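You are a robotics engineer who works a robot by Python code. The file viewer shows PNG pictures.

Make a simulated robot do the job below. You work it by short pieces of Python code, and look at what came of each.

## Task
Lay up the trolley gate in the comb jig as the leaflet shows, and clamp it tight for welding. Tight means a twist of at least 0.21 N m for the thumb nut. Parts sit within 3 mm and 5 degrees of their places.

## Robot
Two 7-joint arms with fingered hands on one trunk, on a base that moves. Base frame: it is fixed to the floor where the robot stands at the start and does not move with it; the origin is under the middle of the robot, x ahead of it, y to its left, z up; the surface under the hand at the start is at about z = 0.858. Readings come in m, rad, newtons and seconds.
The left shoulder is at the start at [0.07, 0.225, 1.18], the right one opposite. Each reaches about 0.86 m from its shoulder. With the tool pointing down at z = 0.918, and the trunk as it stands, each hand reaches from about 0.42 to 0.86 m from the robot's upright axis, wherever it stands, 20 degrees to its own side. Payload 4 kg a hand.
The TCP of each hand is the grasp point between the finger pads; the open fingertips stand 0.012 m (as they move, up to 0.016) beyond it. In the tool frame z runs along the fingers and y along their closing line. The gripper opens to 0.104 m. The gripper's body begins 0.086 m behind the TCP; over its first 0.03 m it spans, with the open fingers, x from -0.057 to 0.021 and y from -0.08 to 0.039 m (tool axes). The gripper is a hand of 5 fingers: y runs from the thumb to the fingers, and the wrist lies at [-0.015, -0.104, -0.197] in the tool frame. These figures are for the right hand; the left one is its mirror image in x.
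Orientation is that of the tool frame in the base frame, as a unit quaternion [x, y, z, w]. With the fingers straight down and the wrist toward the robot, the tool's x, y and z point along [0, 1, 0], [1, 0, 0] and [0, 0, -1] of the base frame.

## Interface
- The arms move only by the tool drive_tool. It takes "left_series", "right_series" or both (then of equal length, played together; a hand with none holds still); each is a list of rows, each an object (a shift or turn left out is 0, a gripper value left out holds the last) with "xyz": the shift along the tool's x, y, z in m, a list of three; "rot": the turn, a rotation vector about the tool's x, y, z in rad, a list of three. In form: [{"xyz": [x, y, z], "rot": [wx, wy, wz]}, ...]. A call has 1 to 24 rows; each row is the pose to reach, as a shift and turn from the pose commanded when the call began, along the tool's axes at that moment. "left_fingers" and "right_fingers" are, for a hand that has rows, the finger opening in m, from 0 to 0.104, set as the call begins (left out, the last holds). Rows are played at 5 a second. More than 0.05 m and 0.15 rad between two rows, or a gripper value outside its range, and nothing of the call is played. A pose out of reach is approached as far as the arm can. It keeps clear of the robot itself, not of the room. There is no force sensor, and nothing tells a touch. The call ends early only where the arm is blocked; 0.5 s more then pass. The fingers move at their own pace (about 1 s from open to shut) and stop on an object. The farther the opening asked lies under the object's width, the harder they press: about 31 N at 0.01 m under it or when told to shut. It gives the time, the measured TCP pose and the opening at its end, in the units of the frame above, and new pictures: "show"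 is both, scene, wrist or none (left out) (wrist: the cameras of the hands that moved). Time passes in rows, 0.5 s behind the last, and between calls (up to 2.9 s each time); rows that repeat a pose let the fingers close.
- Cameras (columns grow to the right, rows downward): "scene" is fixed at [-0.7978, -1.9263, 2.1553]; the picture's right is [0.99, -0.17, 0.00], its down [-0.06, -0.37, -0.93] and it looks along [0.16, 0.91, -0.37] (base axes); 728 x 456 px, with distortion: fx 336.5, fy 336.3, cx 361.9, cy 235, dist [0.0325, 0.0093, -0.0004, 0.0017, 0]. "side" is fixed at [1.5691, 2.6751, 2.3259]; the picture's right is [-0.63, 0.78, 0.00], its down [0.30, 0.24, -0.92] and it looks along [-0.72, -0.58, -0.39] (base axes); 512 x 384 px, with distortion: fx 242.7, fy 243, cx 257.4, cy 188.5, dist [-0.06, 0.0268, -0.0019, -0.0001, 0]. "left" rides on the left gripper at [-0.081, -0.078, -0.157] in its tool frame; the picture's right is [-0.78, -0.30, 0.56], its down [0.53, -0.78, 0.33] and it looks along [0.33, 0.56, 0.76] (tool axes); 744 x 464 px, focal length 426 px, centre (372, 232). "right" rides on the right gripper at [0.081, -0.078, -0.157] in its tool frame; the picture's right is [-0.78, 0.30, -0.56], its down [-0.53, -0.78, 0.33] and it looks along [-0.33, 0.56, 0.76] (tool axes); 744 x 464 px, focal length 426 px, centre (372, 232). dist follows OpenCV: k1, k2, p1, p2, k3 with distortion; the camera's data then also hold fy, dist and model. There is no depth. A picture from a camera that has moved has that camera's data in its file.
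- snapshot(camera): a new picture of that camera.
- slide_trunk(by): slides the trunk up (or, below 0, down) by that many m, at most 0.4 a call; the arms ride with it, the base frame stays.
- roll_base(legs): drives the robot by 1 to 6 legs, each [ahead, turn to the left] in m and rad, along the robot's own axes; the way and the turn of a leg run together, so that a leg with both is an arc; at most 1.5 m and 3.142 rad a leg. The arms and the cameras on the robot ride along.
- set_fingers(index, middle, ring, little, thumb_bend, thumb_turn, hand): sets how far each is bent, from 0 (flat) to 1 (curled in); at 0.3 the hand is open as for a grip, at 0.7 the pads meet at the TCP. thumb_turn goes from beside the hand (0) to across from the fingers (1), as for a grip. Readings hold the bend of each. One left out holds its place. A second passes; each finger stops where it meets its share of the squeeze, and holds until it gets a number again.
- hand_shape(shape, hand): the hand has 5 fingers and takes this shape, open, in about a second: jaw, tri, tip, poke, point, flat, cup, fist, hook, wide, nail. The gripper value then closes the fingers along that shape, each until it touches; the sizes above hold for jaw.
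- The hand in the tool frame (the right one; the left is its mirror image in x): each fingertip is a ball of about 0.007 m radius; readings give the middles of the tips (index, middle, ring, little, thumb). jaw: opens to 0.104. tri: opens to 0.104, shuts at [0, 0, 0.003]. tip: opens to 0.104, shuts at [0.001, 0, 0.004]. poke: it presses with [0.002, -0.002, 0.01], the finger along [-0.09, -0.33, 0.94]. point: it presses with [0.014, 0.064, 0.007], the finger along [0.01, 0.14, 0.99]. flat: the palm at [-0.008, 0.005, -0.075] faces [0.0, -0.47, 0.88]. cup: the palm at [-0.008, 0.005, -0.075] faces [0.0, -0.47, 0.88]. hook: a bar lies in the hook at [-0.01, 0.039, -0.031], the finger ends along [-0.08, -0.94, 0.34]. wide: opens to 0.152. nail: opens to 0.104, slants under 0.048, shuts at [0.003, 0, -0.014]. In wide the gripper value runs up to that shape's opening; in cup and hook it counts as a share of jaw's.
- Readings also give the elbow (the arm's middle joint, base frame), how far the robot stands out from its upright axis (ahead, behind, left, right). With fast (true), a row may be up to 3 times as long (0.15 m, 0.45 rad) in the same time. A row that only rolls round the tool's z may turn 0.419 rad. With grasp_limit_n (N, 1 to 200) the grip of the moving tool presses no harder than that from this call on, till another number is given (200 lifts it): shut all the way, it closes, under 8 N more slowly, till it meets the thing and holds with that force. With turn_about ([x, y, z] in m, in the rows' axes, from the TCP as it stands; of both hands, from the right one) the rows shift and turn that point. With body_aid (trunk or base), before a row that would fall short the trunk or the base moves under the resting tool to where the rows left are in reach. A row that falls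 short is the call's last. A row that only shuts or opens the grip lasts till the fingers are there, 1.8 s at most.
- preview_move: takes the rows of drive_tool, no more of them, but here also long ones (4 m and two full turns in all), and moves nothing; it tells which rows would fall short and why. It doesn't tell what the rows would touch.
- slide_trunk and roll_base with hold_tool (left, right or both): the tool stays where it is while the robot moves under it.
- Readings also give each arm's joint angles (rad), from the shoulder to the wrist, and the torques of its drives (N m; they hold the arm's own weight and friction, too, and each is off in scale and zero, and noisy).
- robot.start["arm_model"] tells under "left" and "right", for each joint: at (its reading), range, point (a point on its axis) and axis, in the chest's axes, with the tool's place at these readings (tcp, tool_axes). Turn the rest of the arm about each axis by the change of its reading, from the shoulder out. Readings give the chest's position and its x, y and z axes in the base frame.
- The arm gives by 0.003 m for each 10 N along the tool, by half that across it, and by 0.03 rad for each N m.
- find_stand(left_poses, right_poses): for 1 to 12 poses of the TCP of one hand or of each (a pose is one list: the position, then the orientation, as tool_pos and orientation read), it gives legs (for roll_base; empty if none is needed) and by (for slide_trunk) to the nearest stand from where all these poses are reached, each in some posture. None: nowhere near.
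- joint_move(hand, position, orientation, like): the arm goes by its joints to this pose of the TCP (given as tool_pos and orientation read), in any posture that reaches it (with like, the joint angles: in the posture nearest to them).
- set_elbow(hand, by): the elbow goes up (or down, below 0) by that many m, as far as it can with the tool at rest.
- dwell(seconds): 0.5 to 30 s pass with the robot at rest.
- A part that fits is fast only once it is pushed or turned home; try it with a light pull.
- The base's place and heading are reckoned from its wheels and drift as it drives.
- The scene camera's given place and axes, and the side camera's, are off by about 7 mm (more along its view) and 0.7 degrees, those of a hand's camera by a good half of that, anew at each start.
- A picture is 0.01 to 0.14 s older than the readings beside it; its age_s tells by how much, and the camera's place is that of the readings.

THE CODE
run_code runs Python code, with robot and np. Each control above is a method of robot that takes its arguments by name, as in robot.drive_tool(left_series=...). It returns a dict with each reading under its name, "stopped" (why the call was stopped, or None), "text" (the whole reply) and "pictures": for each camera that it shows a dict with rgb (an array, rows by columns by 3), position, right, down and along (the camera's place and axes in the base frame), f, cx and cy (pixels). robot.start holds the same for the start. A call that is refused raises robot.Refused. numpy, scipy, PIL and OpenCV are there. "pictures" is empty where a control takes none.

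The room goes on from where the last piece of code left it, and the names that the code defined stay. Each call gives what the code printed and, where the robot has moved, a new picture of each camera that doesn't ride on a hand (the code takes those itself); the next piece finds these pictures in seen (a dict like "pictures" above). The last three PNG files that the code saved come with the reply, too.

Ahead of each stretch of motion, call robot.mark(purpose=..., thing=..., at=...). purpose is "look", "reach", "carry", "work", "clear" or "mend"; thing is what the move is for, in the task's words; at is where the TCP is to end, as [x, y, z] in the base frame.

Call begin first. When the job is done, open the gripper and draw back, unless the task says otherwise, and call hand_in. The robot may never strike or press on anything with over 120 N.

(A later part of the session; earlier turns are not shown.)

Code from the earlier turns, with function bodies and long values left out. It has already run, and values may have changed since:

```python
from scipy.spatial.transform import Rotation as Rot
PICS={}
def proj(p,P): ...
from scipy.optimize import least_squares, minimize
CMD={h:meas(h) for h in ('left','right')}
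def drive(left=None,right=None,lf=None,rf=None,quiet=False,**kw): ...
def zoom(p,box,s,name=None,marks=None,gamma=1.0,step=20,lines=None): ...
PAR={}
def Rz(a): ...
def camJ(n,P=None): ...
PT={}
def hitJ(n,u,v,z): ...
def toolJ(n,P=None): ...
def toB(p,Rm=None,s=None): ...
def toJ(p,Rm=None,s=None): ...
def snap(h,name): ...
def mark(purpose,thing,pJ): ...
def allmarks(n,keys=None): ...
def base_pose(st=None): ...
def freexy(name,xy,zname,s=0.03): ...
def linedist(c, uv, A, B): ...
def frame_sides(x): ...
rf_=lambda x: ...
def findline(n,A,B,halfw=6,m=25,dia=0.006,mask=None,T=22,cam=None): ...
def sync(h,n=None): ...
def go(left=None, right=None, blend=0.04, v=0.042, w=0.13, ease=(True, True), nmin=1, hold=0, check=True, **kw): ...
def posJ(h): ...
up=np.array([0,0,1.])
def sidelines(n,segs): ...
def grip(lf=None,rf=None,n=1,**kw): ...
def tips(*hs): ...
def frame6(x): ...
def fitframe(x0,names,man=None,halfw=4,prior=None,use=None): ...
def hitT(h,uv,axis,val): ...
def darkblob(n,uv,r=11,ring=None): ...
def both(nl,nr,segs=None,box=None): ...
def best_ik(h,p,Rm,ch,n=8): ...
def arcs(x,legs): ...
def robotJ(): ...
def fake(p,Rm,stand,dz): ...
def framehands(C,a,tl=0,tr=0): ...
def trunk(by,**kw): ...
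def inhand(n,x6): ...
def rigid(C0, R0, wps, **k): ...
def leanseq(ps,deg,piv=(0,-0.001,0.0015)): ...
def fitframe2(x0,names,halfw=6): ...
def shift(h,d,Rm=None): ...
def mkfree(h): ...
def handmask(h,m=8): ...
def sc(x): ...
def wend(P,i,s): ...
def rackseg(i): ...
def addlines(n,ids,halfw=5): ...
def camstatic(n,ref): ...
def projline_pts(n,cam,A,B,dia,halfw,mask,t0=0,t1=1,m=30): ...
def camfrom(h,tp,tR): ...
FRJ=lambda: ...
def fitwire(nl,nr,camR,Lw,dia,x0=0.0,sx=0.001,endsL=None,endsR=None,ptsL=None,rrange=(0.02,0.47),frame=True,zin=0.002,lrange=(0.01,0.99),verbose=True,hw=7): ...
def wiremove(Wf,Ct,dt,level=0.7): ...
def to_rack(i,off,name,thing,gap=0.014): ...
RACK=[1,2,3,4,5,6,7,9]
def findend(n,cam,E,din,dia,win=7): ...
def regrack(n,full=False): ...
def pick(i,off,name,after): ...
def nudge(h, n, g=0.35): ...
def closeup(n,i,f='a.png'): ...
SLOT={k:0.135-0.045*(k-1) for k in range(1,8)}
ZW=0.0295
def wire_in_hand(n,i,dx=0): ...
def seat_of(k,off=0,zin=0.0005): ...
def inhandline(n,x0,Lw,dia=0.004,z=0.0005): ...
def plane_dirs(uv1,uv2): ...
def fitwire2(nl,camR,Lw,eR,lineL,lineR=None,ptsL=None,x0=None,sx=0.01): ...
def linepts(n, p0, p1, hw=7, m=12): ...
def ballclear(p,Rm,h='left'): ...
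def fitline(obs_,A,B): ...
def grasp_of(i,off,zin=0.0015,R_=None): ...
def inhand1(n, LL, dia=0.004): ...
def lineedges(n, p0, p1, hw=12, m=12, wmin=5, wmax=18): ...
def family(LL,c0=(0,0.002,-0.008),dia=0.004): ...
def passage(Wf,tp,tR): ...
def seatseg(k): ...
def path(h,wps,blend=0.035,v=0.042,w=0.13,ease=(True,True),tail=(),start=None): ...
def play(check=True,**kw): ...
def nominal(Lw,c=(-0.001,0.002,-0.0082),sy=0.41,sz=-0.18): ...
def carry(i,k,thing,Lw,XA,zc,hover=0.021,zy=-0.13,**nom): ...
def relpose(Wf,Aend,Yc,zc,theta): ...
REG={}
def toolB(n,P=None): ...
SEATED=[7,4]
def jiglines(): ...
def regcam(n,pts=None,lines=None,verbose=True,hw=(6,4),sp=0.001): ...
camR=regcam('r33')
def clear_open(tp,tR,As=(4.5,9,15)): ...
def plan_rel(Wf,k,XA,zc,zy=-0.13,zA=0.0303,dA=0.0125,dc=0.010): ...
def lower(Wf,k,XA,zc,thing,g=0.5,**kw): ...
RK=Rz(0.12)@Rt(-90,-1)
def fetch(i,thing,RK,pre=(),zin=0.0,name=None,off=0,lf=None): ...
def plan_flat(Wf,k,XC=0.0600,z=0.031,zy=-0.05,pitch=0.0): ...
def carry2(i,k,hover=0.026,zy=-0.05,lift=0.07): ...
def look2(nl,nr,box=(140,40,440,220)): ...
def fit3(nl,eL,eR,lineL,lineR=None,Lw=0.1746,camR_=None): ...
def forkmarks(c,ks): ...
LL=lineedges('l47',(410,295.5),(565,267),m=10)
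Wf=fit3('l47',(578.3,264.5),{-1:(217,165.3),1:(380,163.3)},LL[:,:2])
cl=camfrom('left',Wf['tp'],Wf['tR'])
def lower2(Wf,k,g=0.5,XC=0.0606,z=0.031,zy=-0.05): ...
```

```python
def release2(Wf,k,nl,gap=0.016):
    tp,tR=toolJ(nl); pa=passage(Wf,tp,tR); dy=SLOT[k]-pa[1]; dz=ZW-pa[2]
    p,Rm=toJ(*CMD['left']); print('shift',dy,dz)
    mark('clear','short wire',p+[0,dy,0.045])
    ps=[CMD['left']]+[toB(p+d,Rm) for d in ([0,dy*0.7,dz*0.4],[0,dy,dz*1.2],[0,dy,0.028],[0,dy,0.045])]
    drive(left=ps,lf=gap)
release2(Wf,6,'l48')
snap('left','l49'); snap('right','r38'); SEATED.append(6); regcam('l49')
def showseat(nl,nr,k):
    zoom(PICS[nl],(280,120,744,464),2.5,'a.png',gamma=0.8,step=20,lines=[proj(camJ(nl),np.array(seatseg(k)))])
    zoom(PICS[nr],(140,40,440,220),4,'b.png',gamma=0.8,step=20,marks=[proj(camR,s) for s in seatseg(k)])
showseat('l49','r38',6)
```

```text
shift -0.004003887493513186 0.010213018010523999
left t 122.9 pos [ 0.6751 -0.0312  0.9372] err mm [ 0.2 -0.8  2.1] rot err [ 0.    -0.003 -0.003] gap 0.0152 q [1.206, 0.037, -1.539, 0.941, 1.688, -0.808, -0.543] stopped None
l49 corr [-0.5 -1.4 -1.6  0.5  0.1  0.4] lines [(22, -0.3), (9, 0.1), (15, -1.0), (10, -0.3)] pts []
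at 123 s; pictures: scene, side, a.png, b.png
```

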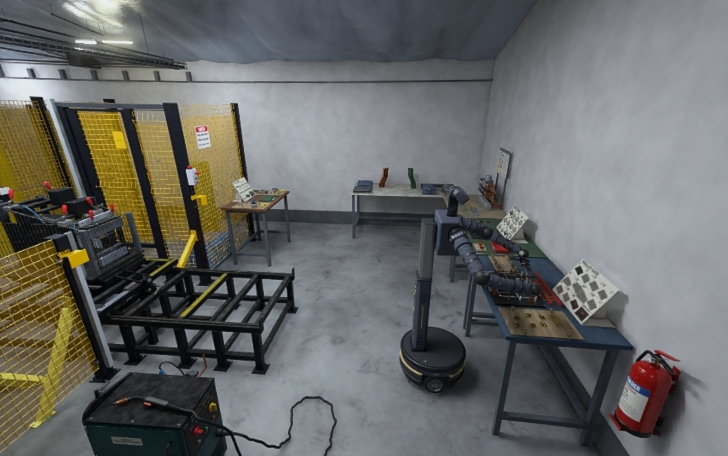

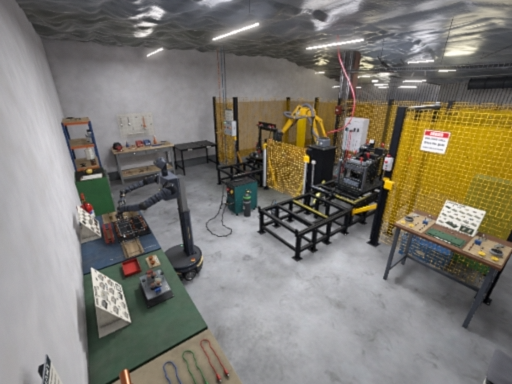

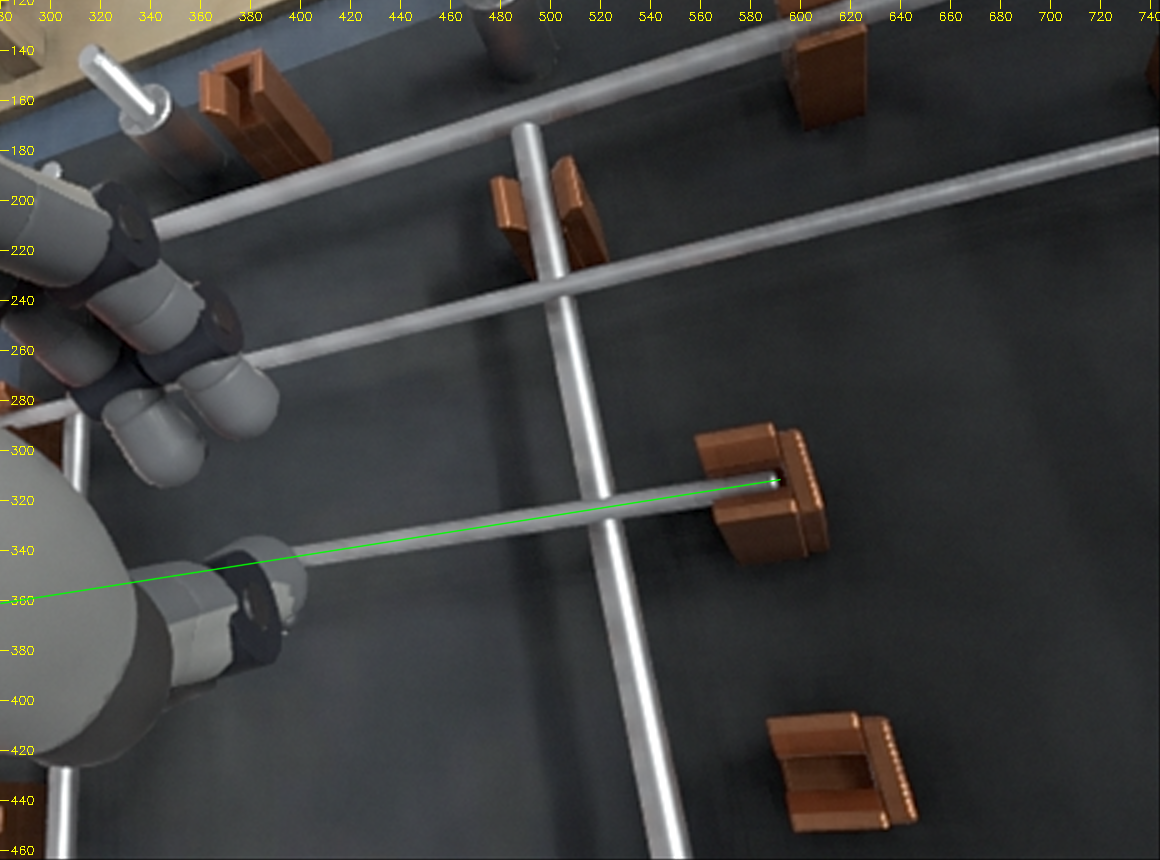

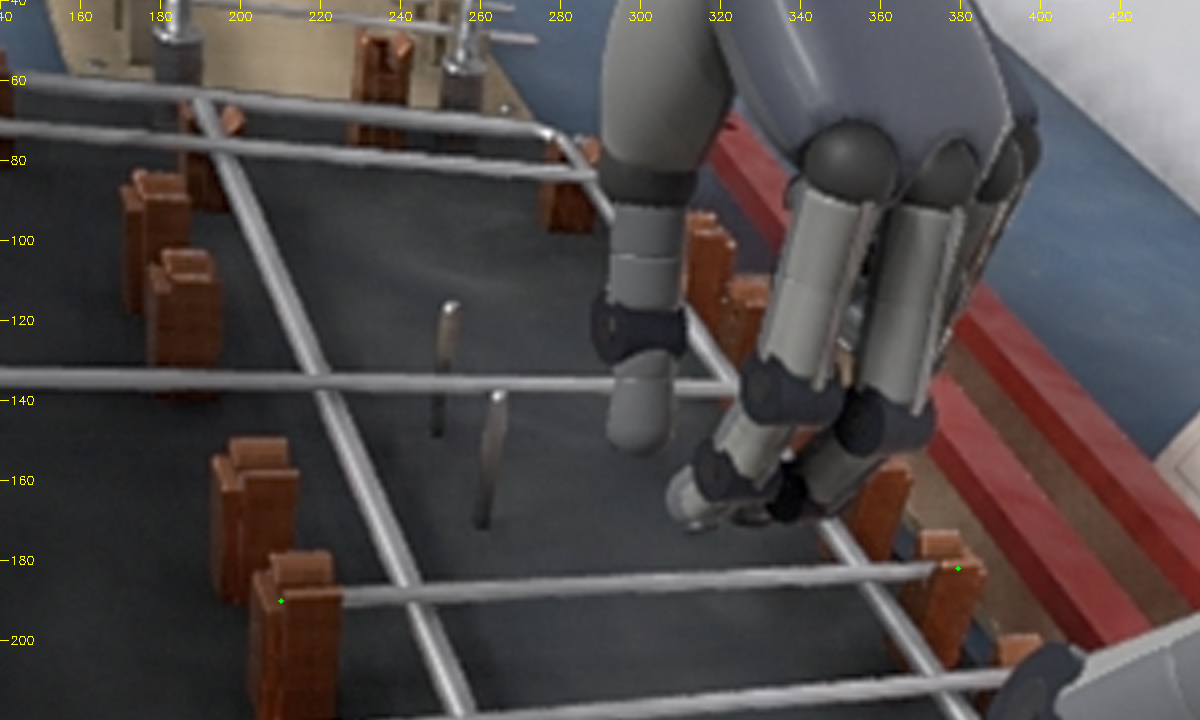

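```python
def fetch(i,thing,RK,zin=-0.0005,name=None,off=0,lf=None):
    g=grasp_of(i,off,zin=zin,R_=RK); mark('reach',thing,g)
    p,Rm=toJ(*CMD['left'])
    ps=path('left',[(np.r_[p[0],p[1]+0.03,0.098],Rm),(g+[0,-0.015,0.08],RK),(g+0.022*up,RK)],tail=[(g+z*up,RK) for z in (0.012,0.004,0)])
    play(left=ps,lf=lf)
    snap('left',name); print(len(ps),'rows; wire in hand',wire_in_hand(name,i))
    zoom(PICS[name],(200,100,644,464),2,'a.png',lines=sidelines(name,[rackseg(j) for j in RACK]),gamma=0.8,step=50)
nudge('left','l48',0.0)
fetch(3,'short wire',RK,name='l50',lf=0.0108,off=0.006); tips('left')
```

```text
left t 126.4 pos [0.7979 0.3946 0.8846] err mm [ 0.1 -0.   2.9] rot err [-0.002 -0.005  0.001] gap 0.0093 q [1.059, 0.682, -1.311, 0.77, 2.018, -1.206, -1.648] stopped None
16 rows; wire in hand [-6.0252 -1.3045  1.1219]
left 0.0093 [[-9.7, 13.1, 4.3], [9.0, 11.1, 3.2], [-0.1, -13.3, 2.5]] [0.65, 0.67, 0.95, 0.96, 0.67, 1.0]
at 126 s; pictures: scene, side, a.png
```

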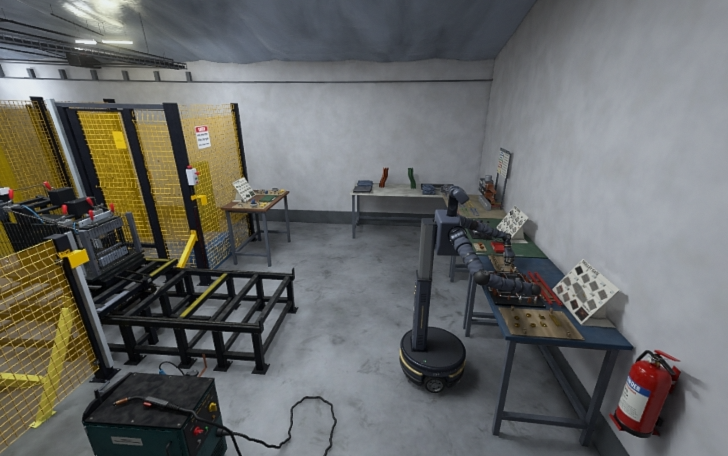

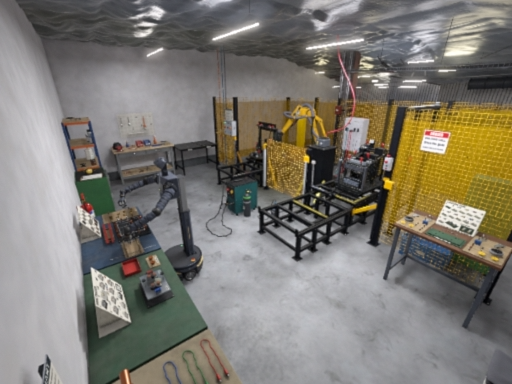

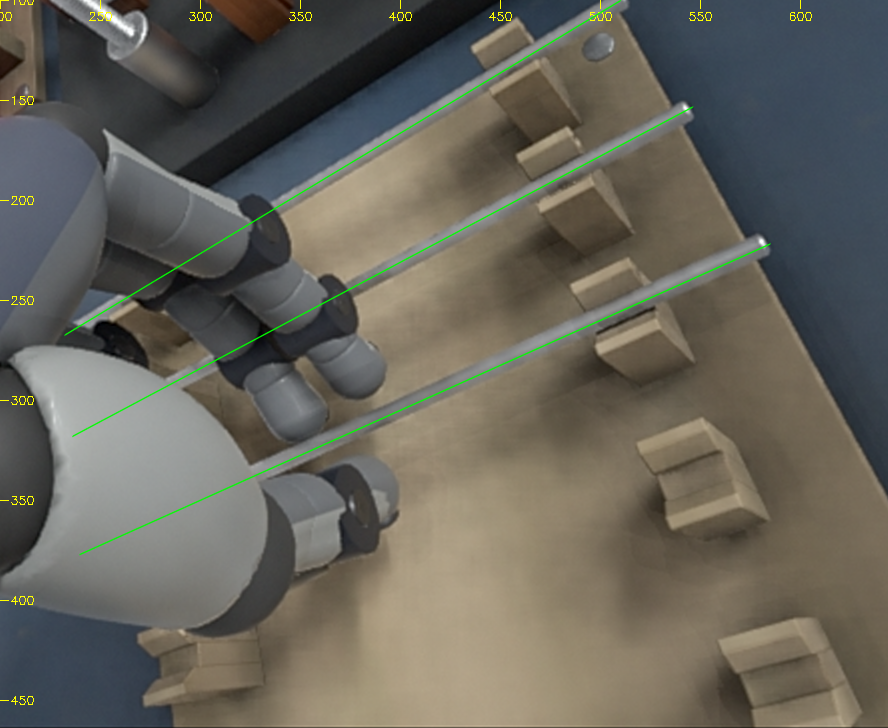

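```python
def carry2(i,k,hover=0.026,zy=-0.05,off=0):
    grip(lf=0,grasp_limit_n=5,quiet=True); tips('left'); RACK.remove(i)
    Wn=nominal(0.1746,c=(-0.0005-off*0.93,0.0018-off*0.37,-0.0078+off*0.15),sy=0.40,sz=-0.16)
    tp,tR,p2,Rh=plan_flat(Wn,k,XC=0.0606,zy=zy)
    p,Rm=toJ(*CMD['left']); tgt=p2+hover*up
    mark('carry','short wire',tgt)
    Rl=Rz(0.25)@Rm
    ps=path('left',[(np.r_[p[:2],0.105],Rl),(np.r_[tgt[0],tgt[1]+0.012,0.098],Rh),(tgt+0.012*up,Rh)],v=0.038,w=0.11,tail=[(tgt+z*up,Rh) for z in (0.004,0)])
    play(left=ps); tips('left')
carry2(3,5,off=0.006)
look2('l51','r39')
```

```text
left 0.0001 [[-8.1, 4.6, 2.9], [8.9, 4.4, 3.3], [0.4, -3.8, 2.5]] [0.71, 0.71, 0.98, 0.99, 0.72, 1.0]
left t 131.5 pos [0.6921 0.0119 0.9171] err mm [-0.5 -2.7  1.4] rot err [ 0.004 -0.003 -0.002] gap 0.0001 q [1.18, 0.119, -1.539, 0.951, 1.719, -0.819, -0.541] stopped None
left 0.0001 [[-8.1, 3.5, 2.7], [8.8, 5.2, 3.1], [0.1, -3.2, 2.0]] [0.71, 0.71, 1.0, 1.0, 0.72, 1.0]
l51 corr [-1.2 -1.1 -1.8  0.6 -0.1 -0.4] lines [(24, -0.2), (12, 0.0), (20, -0.9), (18, -0.5), (11, 0.1)] pts []
at 132 s; pictures: scene, side, a.png, b.png
```

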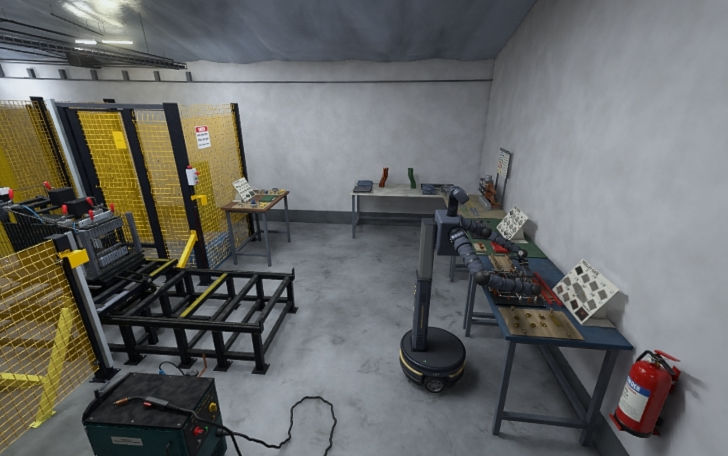

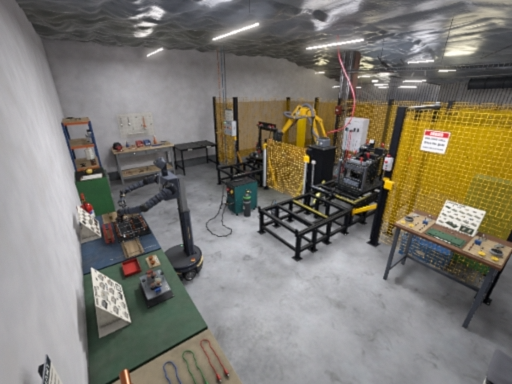

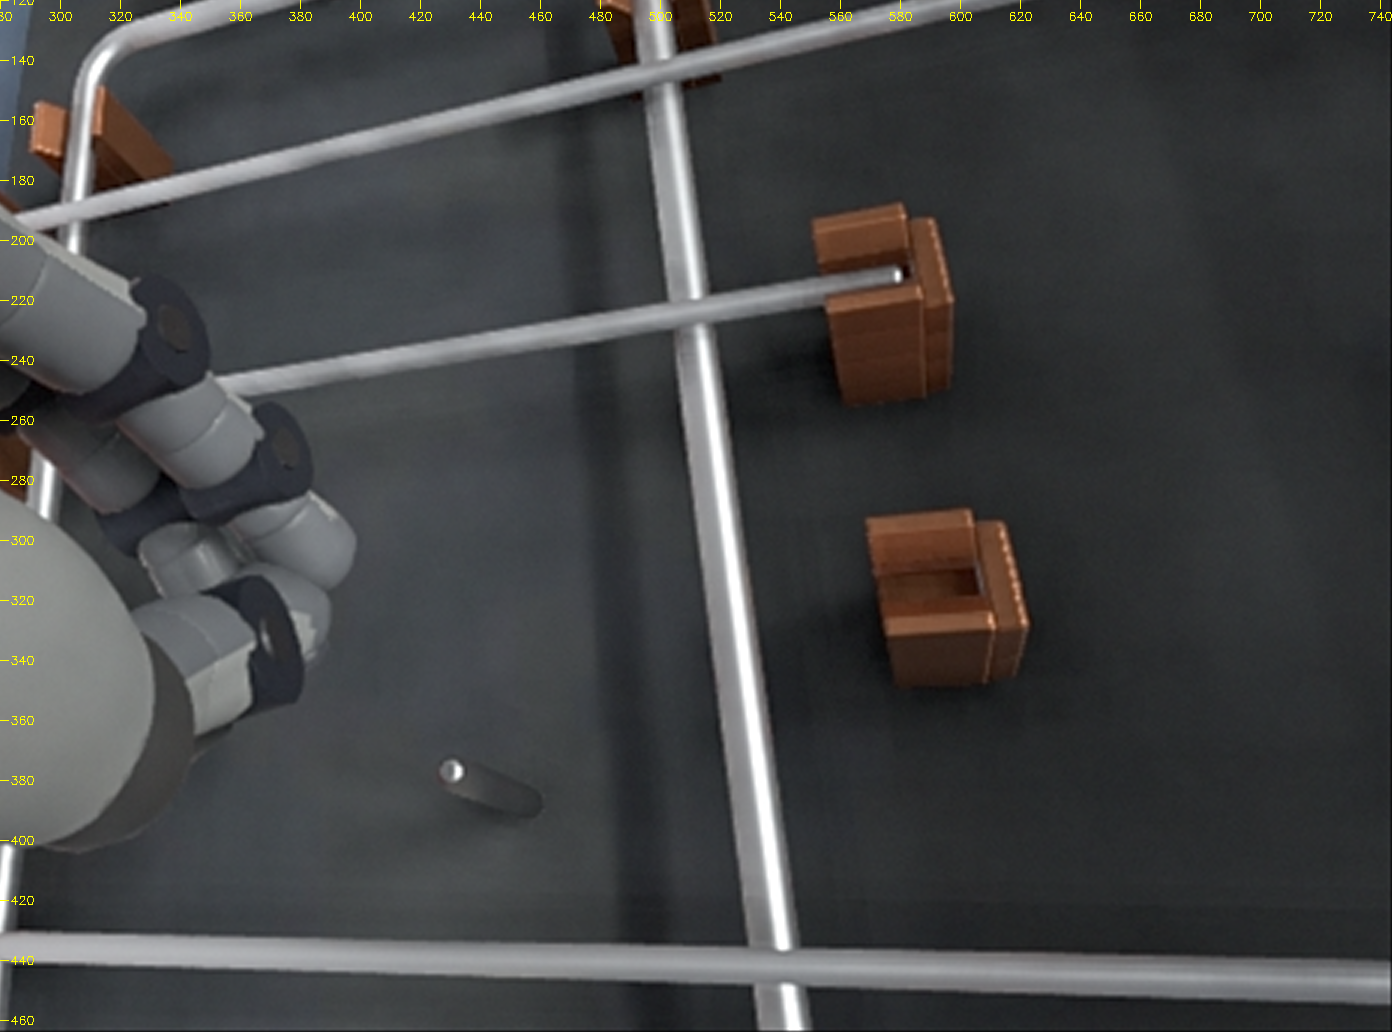

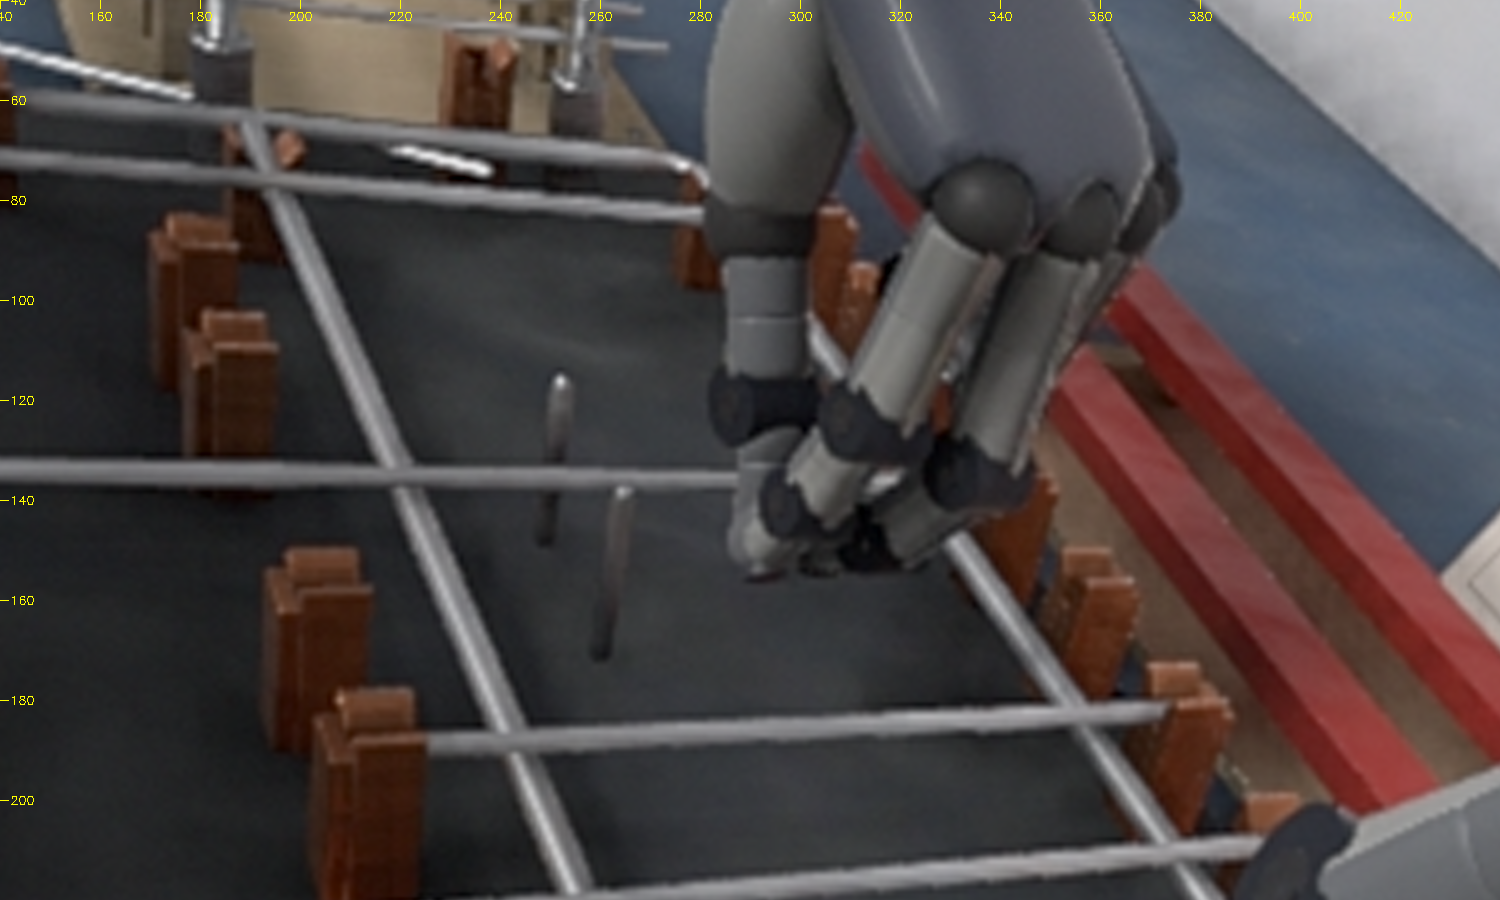

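```python
zoom(PICS['r39'],(60,0,310,110),6,'a.png',gamma=0.7,step=10,marks=list(allmarks('r33').values()))
zoom(PICS['r38'],(60,0,310,110),6,'b.png',gamma=0.7,step=10)
sd=robot.snapshot(camera='side')['pictures']['side']
zoom(sd,(100,185,170,255),12,'c.png',gamma=0.7,step=10);
```

```text
at 132 s; pictures: a.png, b.png, c.png
```

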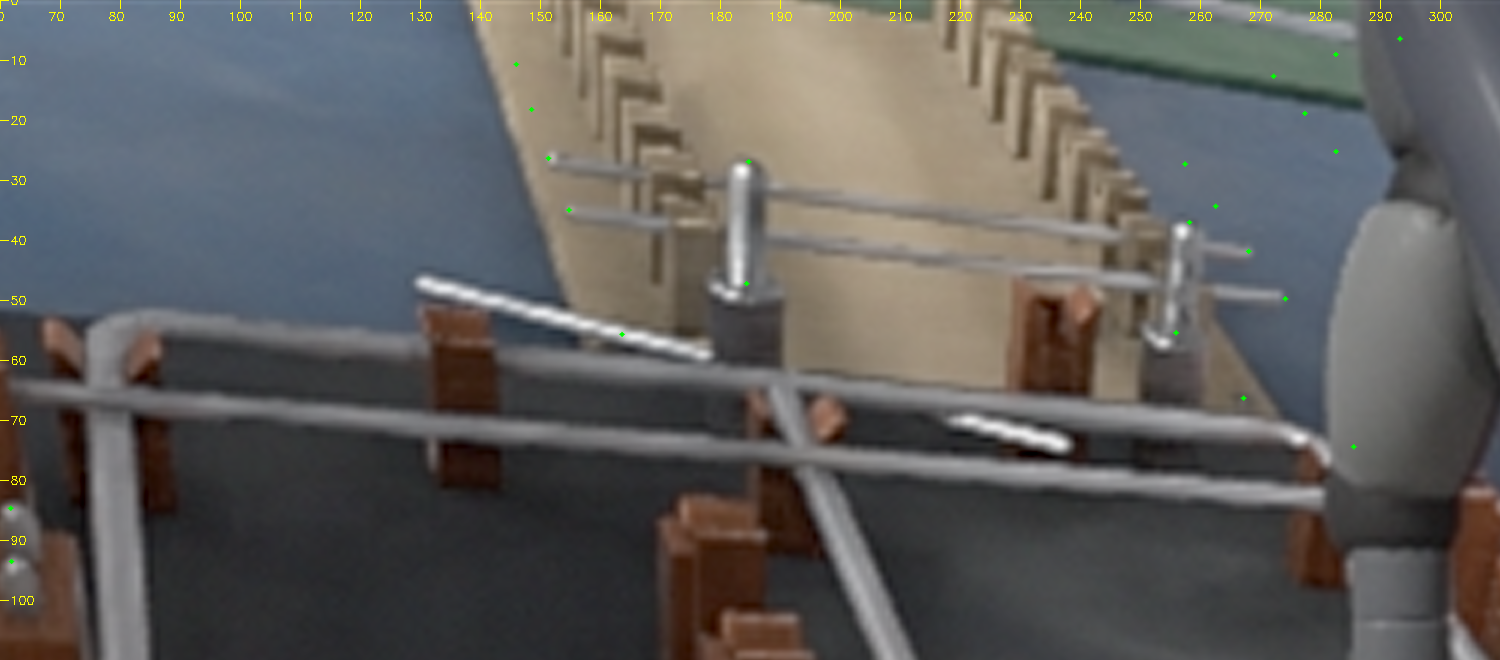

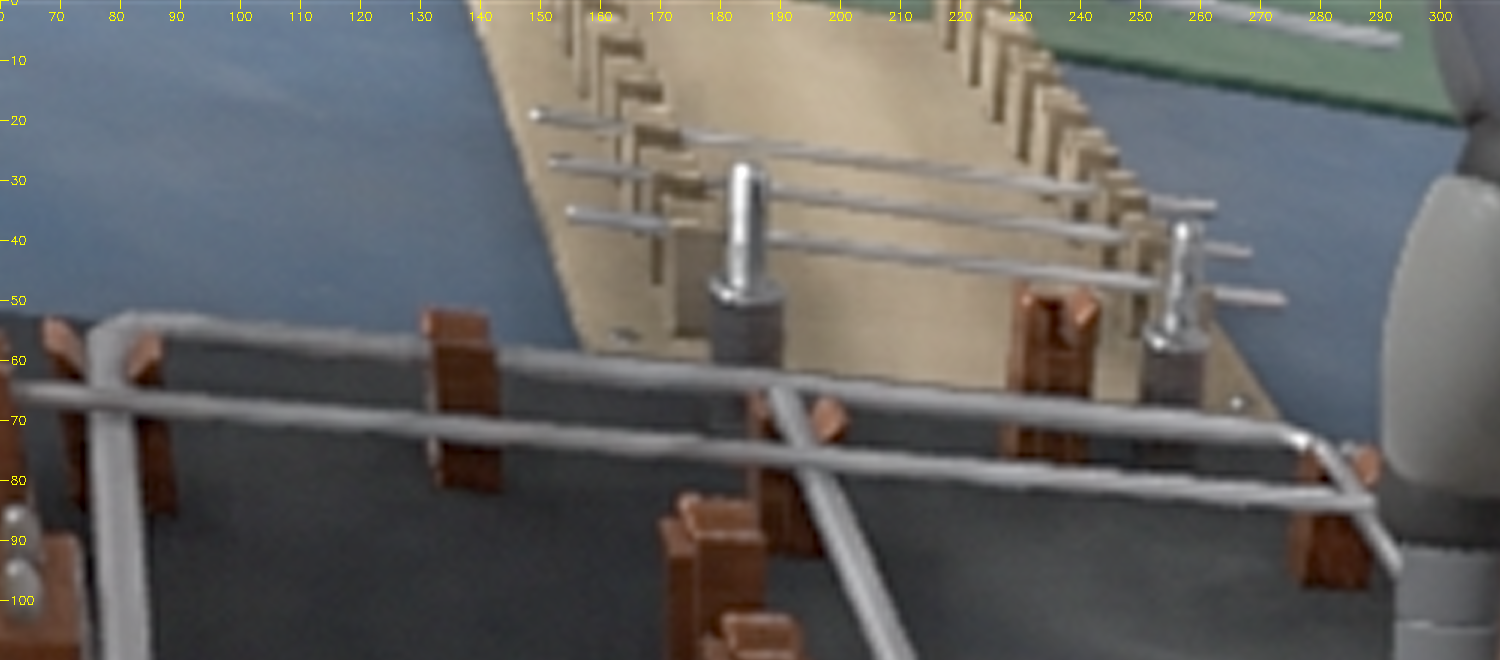

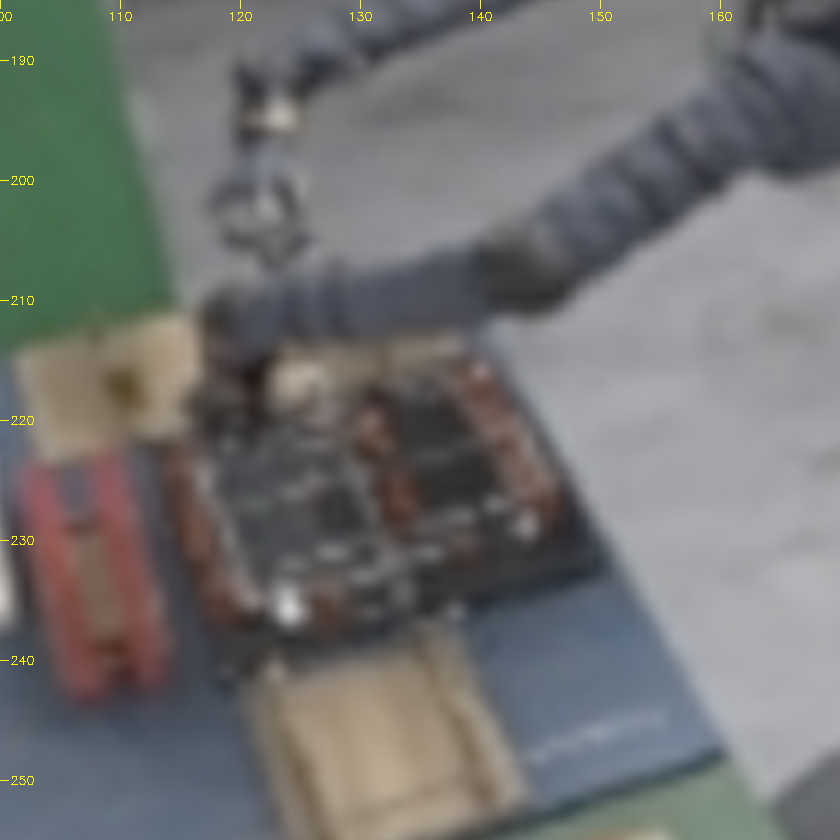

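```python
REG['r39']=REG['r33']
for z in (0.002,0.005,0.01):
    a=hitJ('r39',129.6,47,z); b=hitJ('r39',238,74.3,z); print(z,a,b,np.linalg.norm(a-b),np.degrees(np.arctan2(b[1]-a[1],b[0]-a[0])))
for k in PT:
    try: print(k,np.round(PT[k](PAR),4))
    except Exception as e: print(k,e)
print(hitJ('r39',35,49.5,0),hitJ('r39',100,52.5,0),hitJ('r39',200,62,0))
```

```text
0.002 [-0.0577  0.269   0.002 ] [0.0751 0.2124 0.002 ] 0.144370442064954 -23.06494324530724
0.005 [-0.0582  0.2615  0.005 ] [0.0731 0.2056 0.005 ] 0.14275569331690188 -23.06494324530721
0.01 [-0.059   0.2491  0.01  ] [0.0698 0.1943 0.01  ] 0.1400644454034818 -23.064943245307248
scrBL [0.1545 0.2321 0.0001]
studBL [0.0987 0.2152 0.0575]
colBL [0.0987 0.2152 0.0313]
scrFL [-0.1545  0.2321  0.0001]
studFL [0.0027 0.2152 0.0575]
colFL [0.0027 0.2152 0.0313]
pinL [0.0397 0.0225 0.0406]
pinbL [0.0397 0.0225 0.    ]
hpLo [-0.1305  0.0769  0.0358]
hpLi [-0.1305  0.0589  0.0358]
scrBR [ 0.1545 -0.2321  0.0001]
studBR [ 0.0987 -0.2152  0.0575]
colBR [ 0.0987 -0.2152  0.0313]
scrFR [-0.1545 -0.2321  0.0001]
studFR [ 0.0027 -0.2152  0.0575]
colFR [ 0.0027 -0.2152  0.0313]
pinR [ 0.0397 -0.0225  0.0406]
pinbR [ 0.0397 -0.0225  0.    ]
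hpRo [-0.1305 -0.0769  0.0358]
hpRi [-0.1305 -0.0589  0.0358]
bscrBL [ 0.2422 -0.282  -0.0048]
plL [ 0.1672 -0.3673 -0.0066]
plR [ 0.1675 -0.4126 -0.0066]
t1L [ 0.0921 -0.3557 -0.0066]
t1R [ 0.0922 -0.3737 -0.0066]
t2L [ 0.0713 -0.4339 -0.0066]
t2R [ 0.0714 -0.4521 -0.0066]
n1 [ 0.0135 -0.3609  0.0065]
n2 [ 0.0034 -0.4651  0.0065]
n3 [-0.0706 -0.3972  0.0065]
n4 [-0.0921 -0.4771  0.0065]
bscrFR [-0.1398 -0.5457 -0.0048]
kscrF [-0.0144  0.2772 -0.0086]
kscrB [ 0.1397  0.2772 -0.0086]
w1n [-0.0241  0.2874  0.0157]
w1f [0.151  0.2874 0.0157]
w2n [-0.0247  0.3191  0.0157]
w2f [0.1504 0.3191 0.0157]
w3n [-0.0246  0.351   0.0157]
w3f [0.1504 0.3511 0.0157]
w4n [-0.0245  0.3825  0.0157]
w4f [0.1505 0.3826 0.0157]
w5n [-0.0817  0.4145  0.0157]
w5f [0.2075 0.4147 0.0157]
w6n [-0.0815  0.4467  0.0157]
w6f [0.2077 0.4468 0.0157]
w7n [-0.0816  0.4793  0.0157]
w7f [0.2075 0.4795 0.0157]
w8n [-0.1133  0.5113  0.0167]
w8f [0.2393 0.5115 0.0167]
w9n [-0.1477  0.543   0.0167]
w9f [0.2736 0.5432 0.0167]
[-0.1604  0.2357  0.    ] [-0.0935  0.2458  0.    ] [0.0296 0.2472 0.    ]
at 132 s; pictures: none, as the robot has not moved
```

```python
def fetch(i,thing,RK,zin=-0.001,name=None,off=0,lf=None):
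    g=grasp_of(i,off,zin=zin,R_=RK); mark('reach',thing,g)
    p,Rm=toJ(*CMD['left'])
    ps=path('left',[(np.r_[p[0],p[1]+(0.03 if p[2]>0.06 else 0.0),0.098],Rm),(g+[0,-0.012,0.08],RK),(g+0.022*up,RK)],tail=[(g+z*up,RK) for z in (0.012,0.004,0)])
    play(left=ps,lf=lf)
    snap('left',name); print(len(ps),'rows; wire in hand',wire_in_hand(name,i))
    zoom(PICS[name],(200,0,744,400),2.6,'a.png',lines=sidelines(name,[rackseg(j) for j in RACK]),gamma=0.8,step=20)
fetch(2,'short wire',RK,name='l52',lf=0.0108,off=-0.001); tips('left')
```

```text
left t 135.0 pos [0.7809 0.3659 0.8839] err mm [-1.9  0.4  2.7] rot err [-0.004 -0.005  0.001] gap 0.0118 q [1.051, 0.71, -1.335, 0.923, 1.993, -1.134, -1.532] stopped None
15 rows; wire in hand [ 2.3596 -0.3359  1.1712]
left 0.0118 [[-8.5, 12.6, 4.0], [9.2, 12.3, 4.0], [0.4, -14.3, 2.7]] [0.66, 0.66, 0.95, 0.96, 0.65, 1.0]
at 135 s; pictures: scene, side, a.png
```

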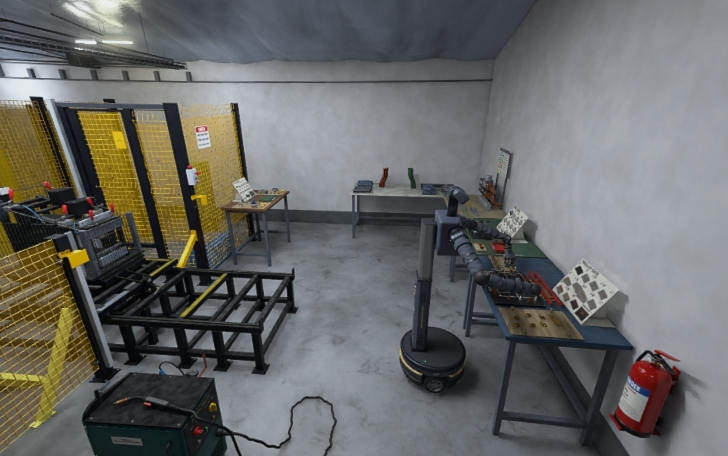

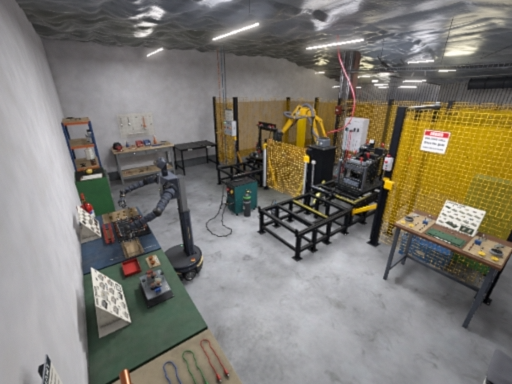

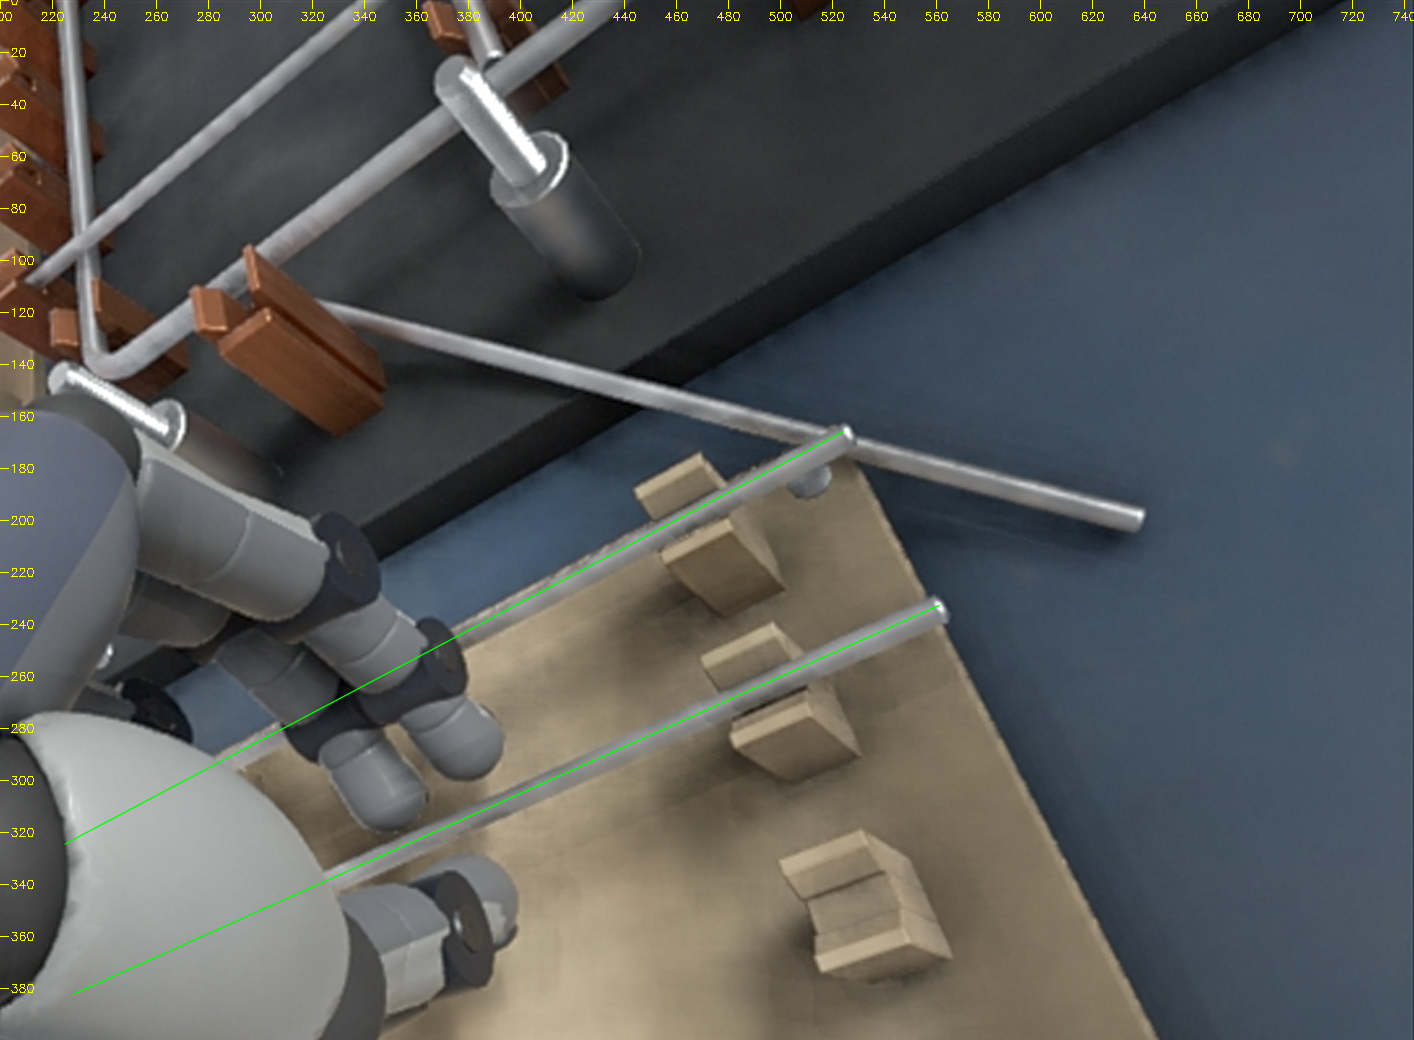

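```python
grip(lf=0,grasp_limit_n=5); tips('left'); snap('left','l53'); print(wire_in_hand('l53',2))
zoom(PICS['l53'],(200,0,744,400),2.6,'a.png',lines=sidelines('l53',[rackseg(j) for j in RACK]),gamma=0.8,step=20);
```

```text
left t 136.4 pos [0.782  0.3644 0.8828] err mm [-0.8 -1.1  1.6] rot err [-0.002 -0.005 -0.003] gap 0.002 q [1.049, 0.709, -1.337, 0.925, 1.991, -1.133, -1.532] stopped None
left 0.002 [[-8.4, 4.0, 3.4], [8.3, 3.5, 3.3], [-0.8, -5.0, 0.7]] [0.71, 0.71, 0.98, 0.99, 0.72, 1.0]
[ 1.8381 -0.1638  0.1715]
at 136 s; pictures: scene, side, a.png
```

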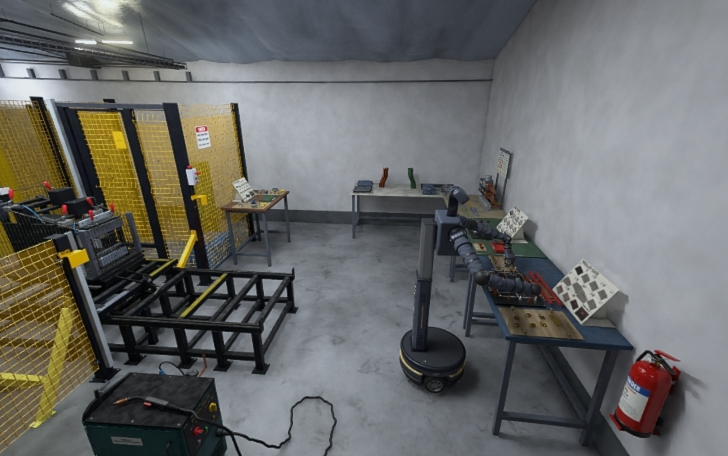

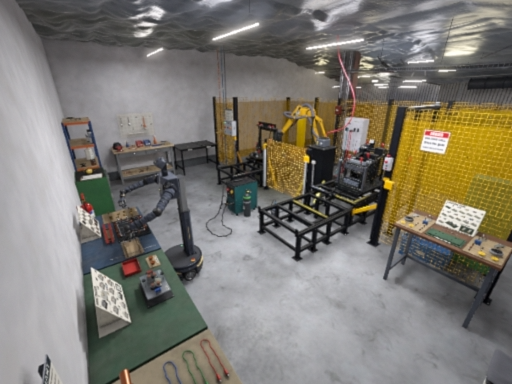

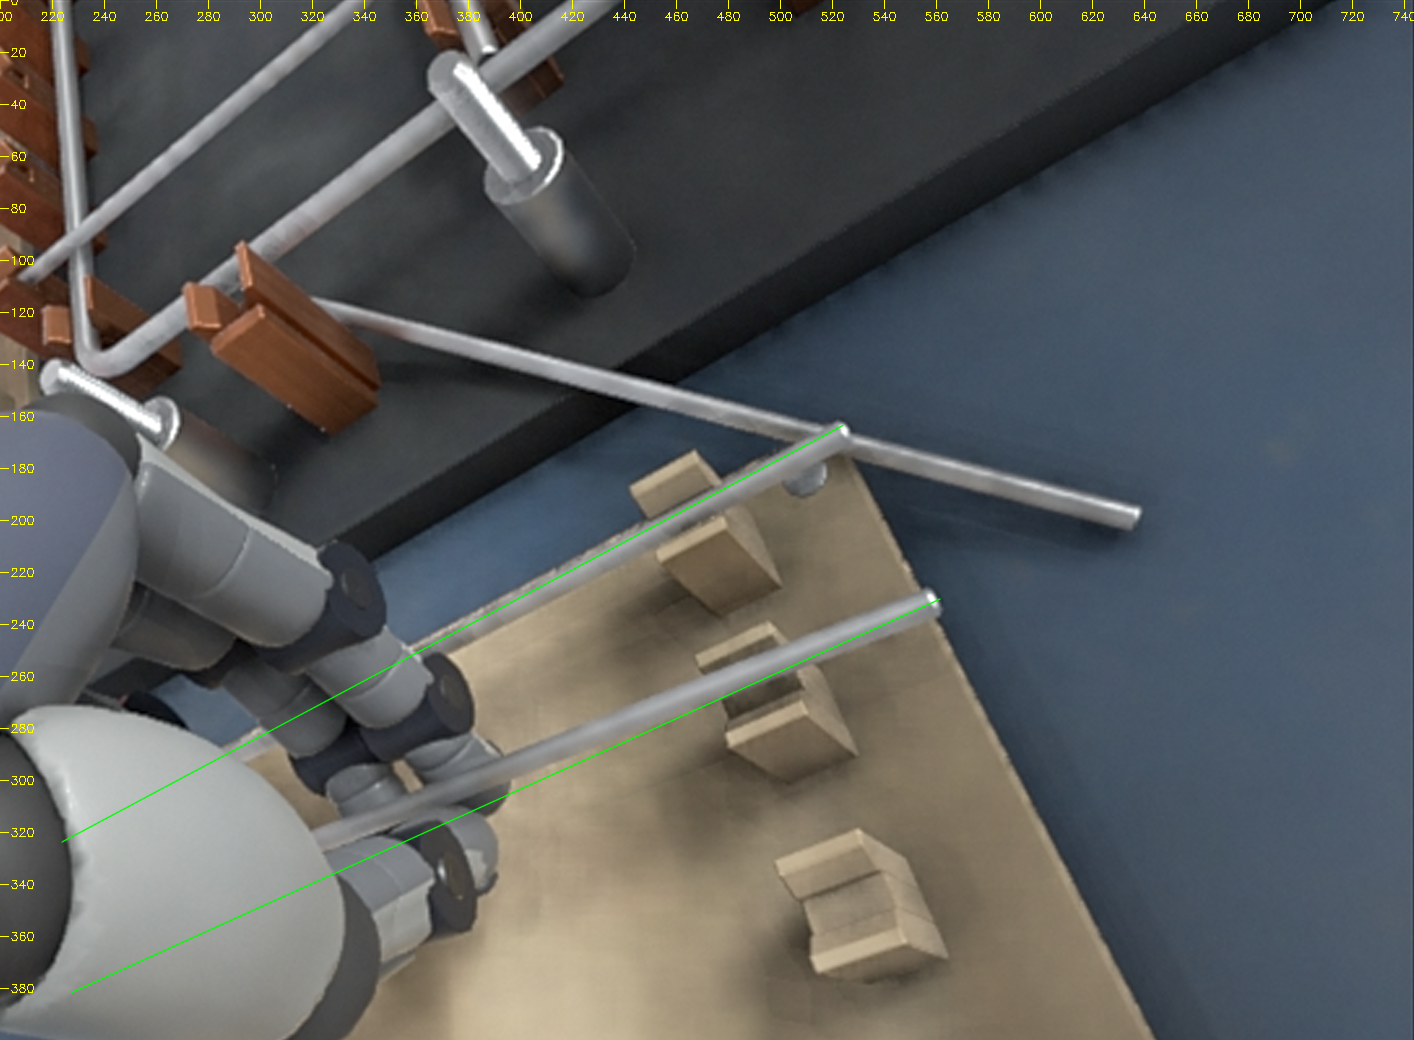

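```python
RACK.remove(2)
p,Rm=toJ(*CMD['left']); tgt=np.r_[p[:2],0.08]
mark('carry','short wire',tgt)
go(left=[(p+[0,0,0.015],Rz(0.03)@Rm),(tgt,Rz(0.25)@Rm)],v=0.016,w=0.08,blend=0.01); tips('left')
snap('left','l54')
zoom(PICS['l54'],(200,0,744,464),2.3,'a.png',gamma=0.8,step=20);
```

```text
left t 138.1 pos [0.7845 0.3646 0.9472] err mm [ 1.7 -0.9  0.7] rot err [ 0.005 -0.003 -0.001] gap 0.0 q [1.127, 0.873, -1.367, 1.22, 1.925, -0.995, -1.122] stopped None
left 0.0 [[-8.0, 3.3, 3.9], [7.9, 2.3, 3.4], [0.0, -5.0, 3.2]] [0.71, 0.71, 1.0, 1.0, 0.7, 1.0]
at 138 s; pictures: scene, side, a.png
```

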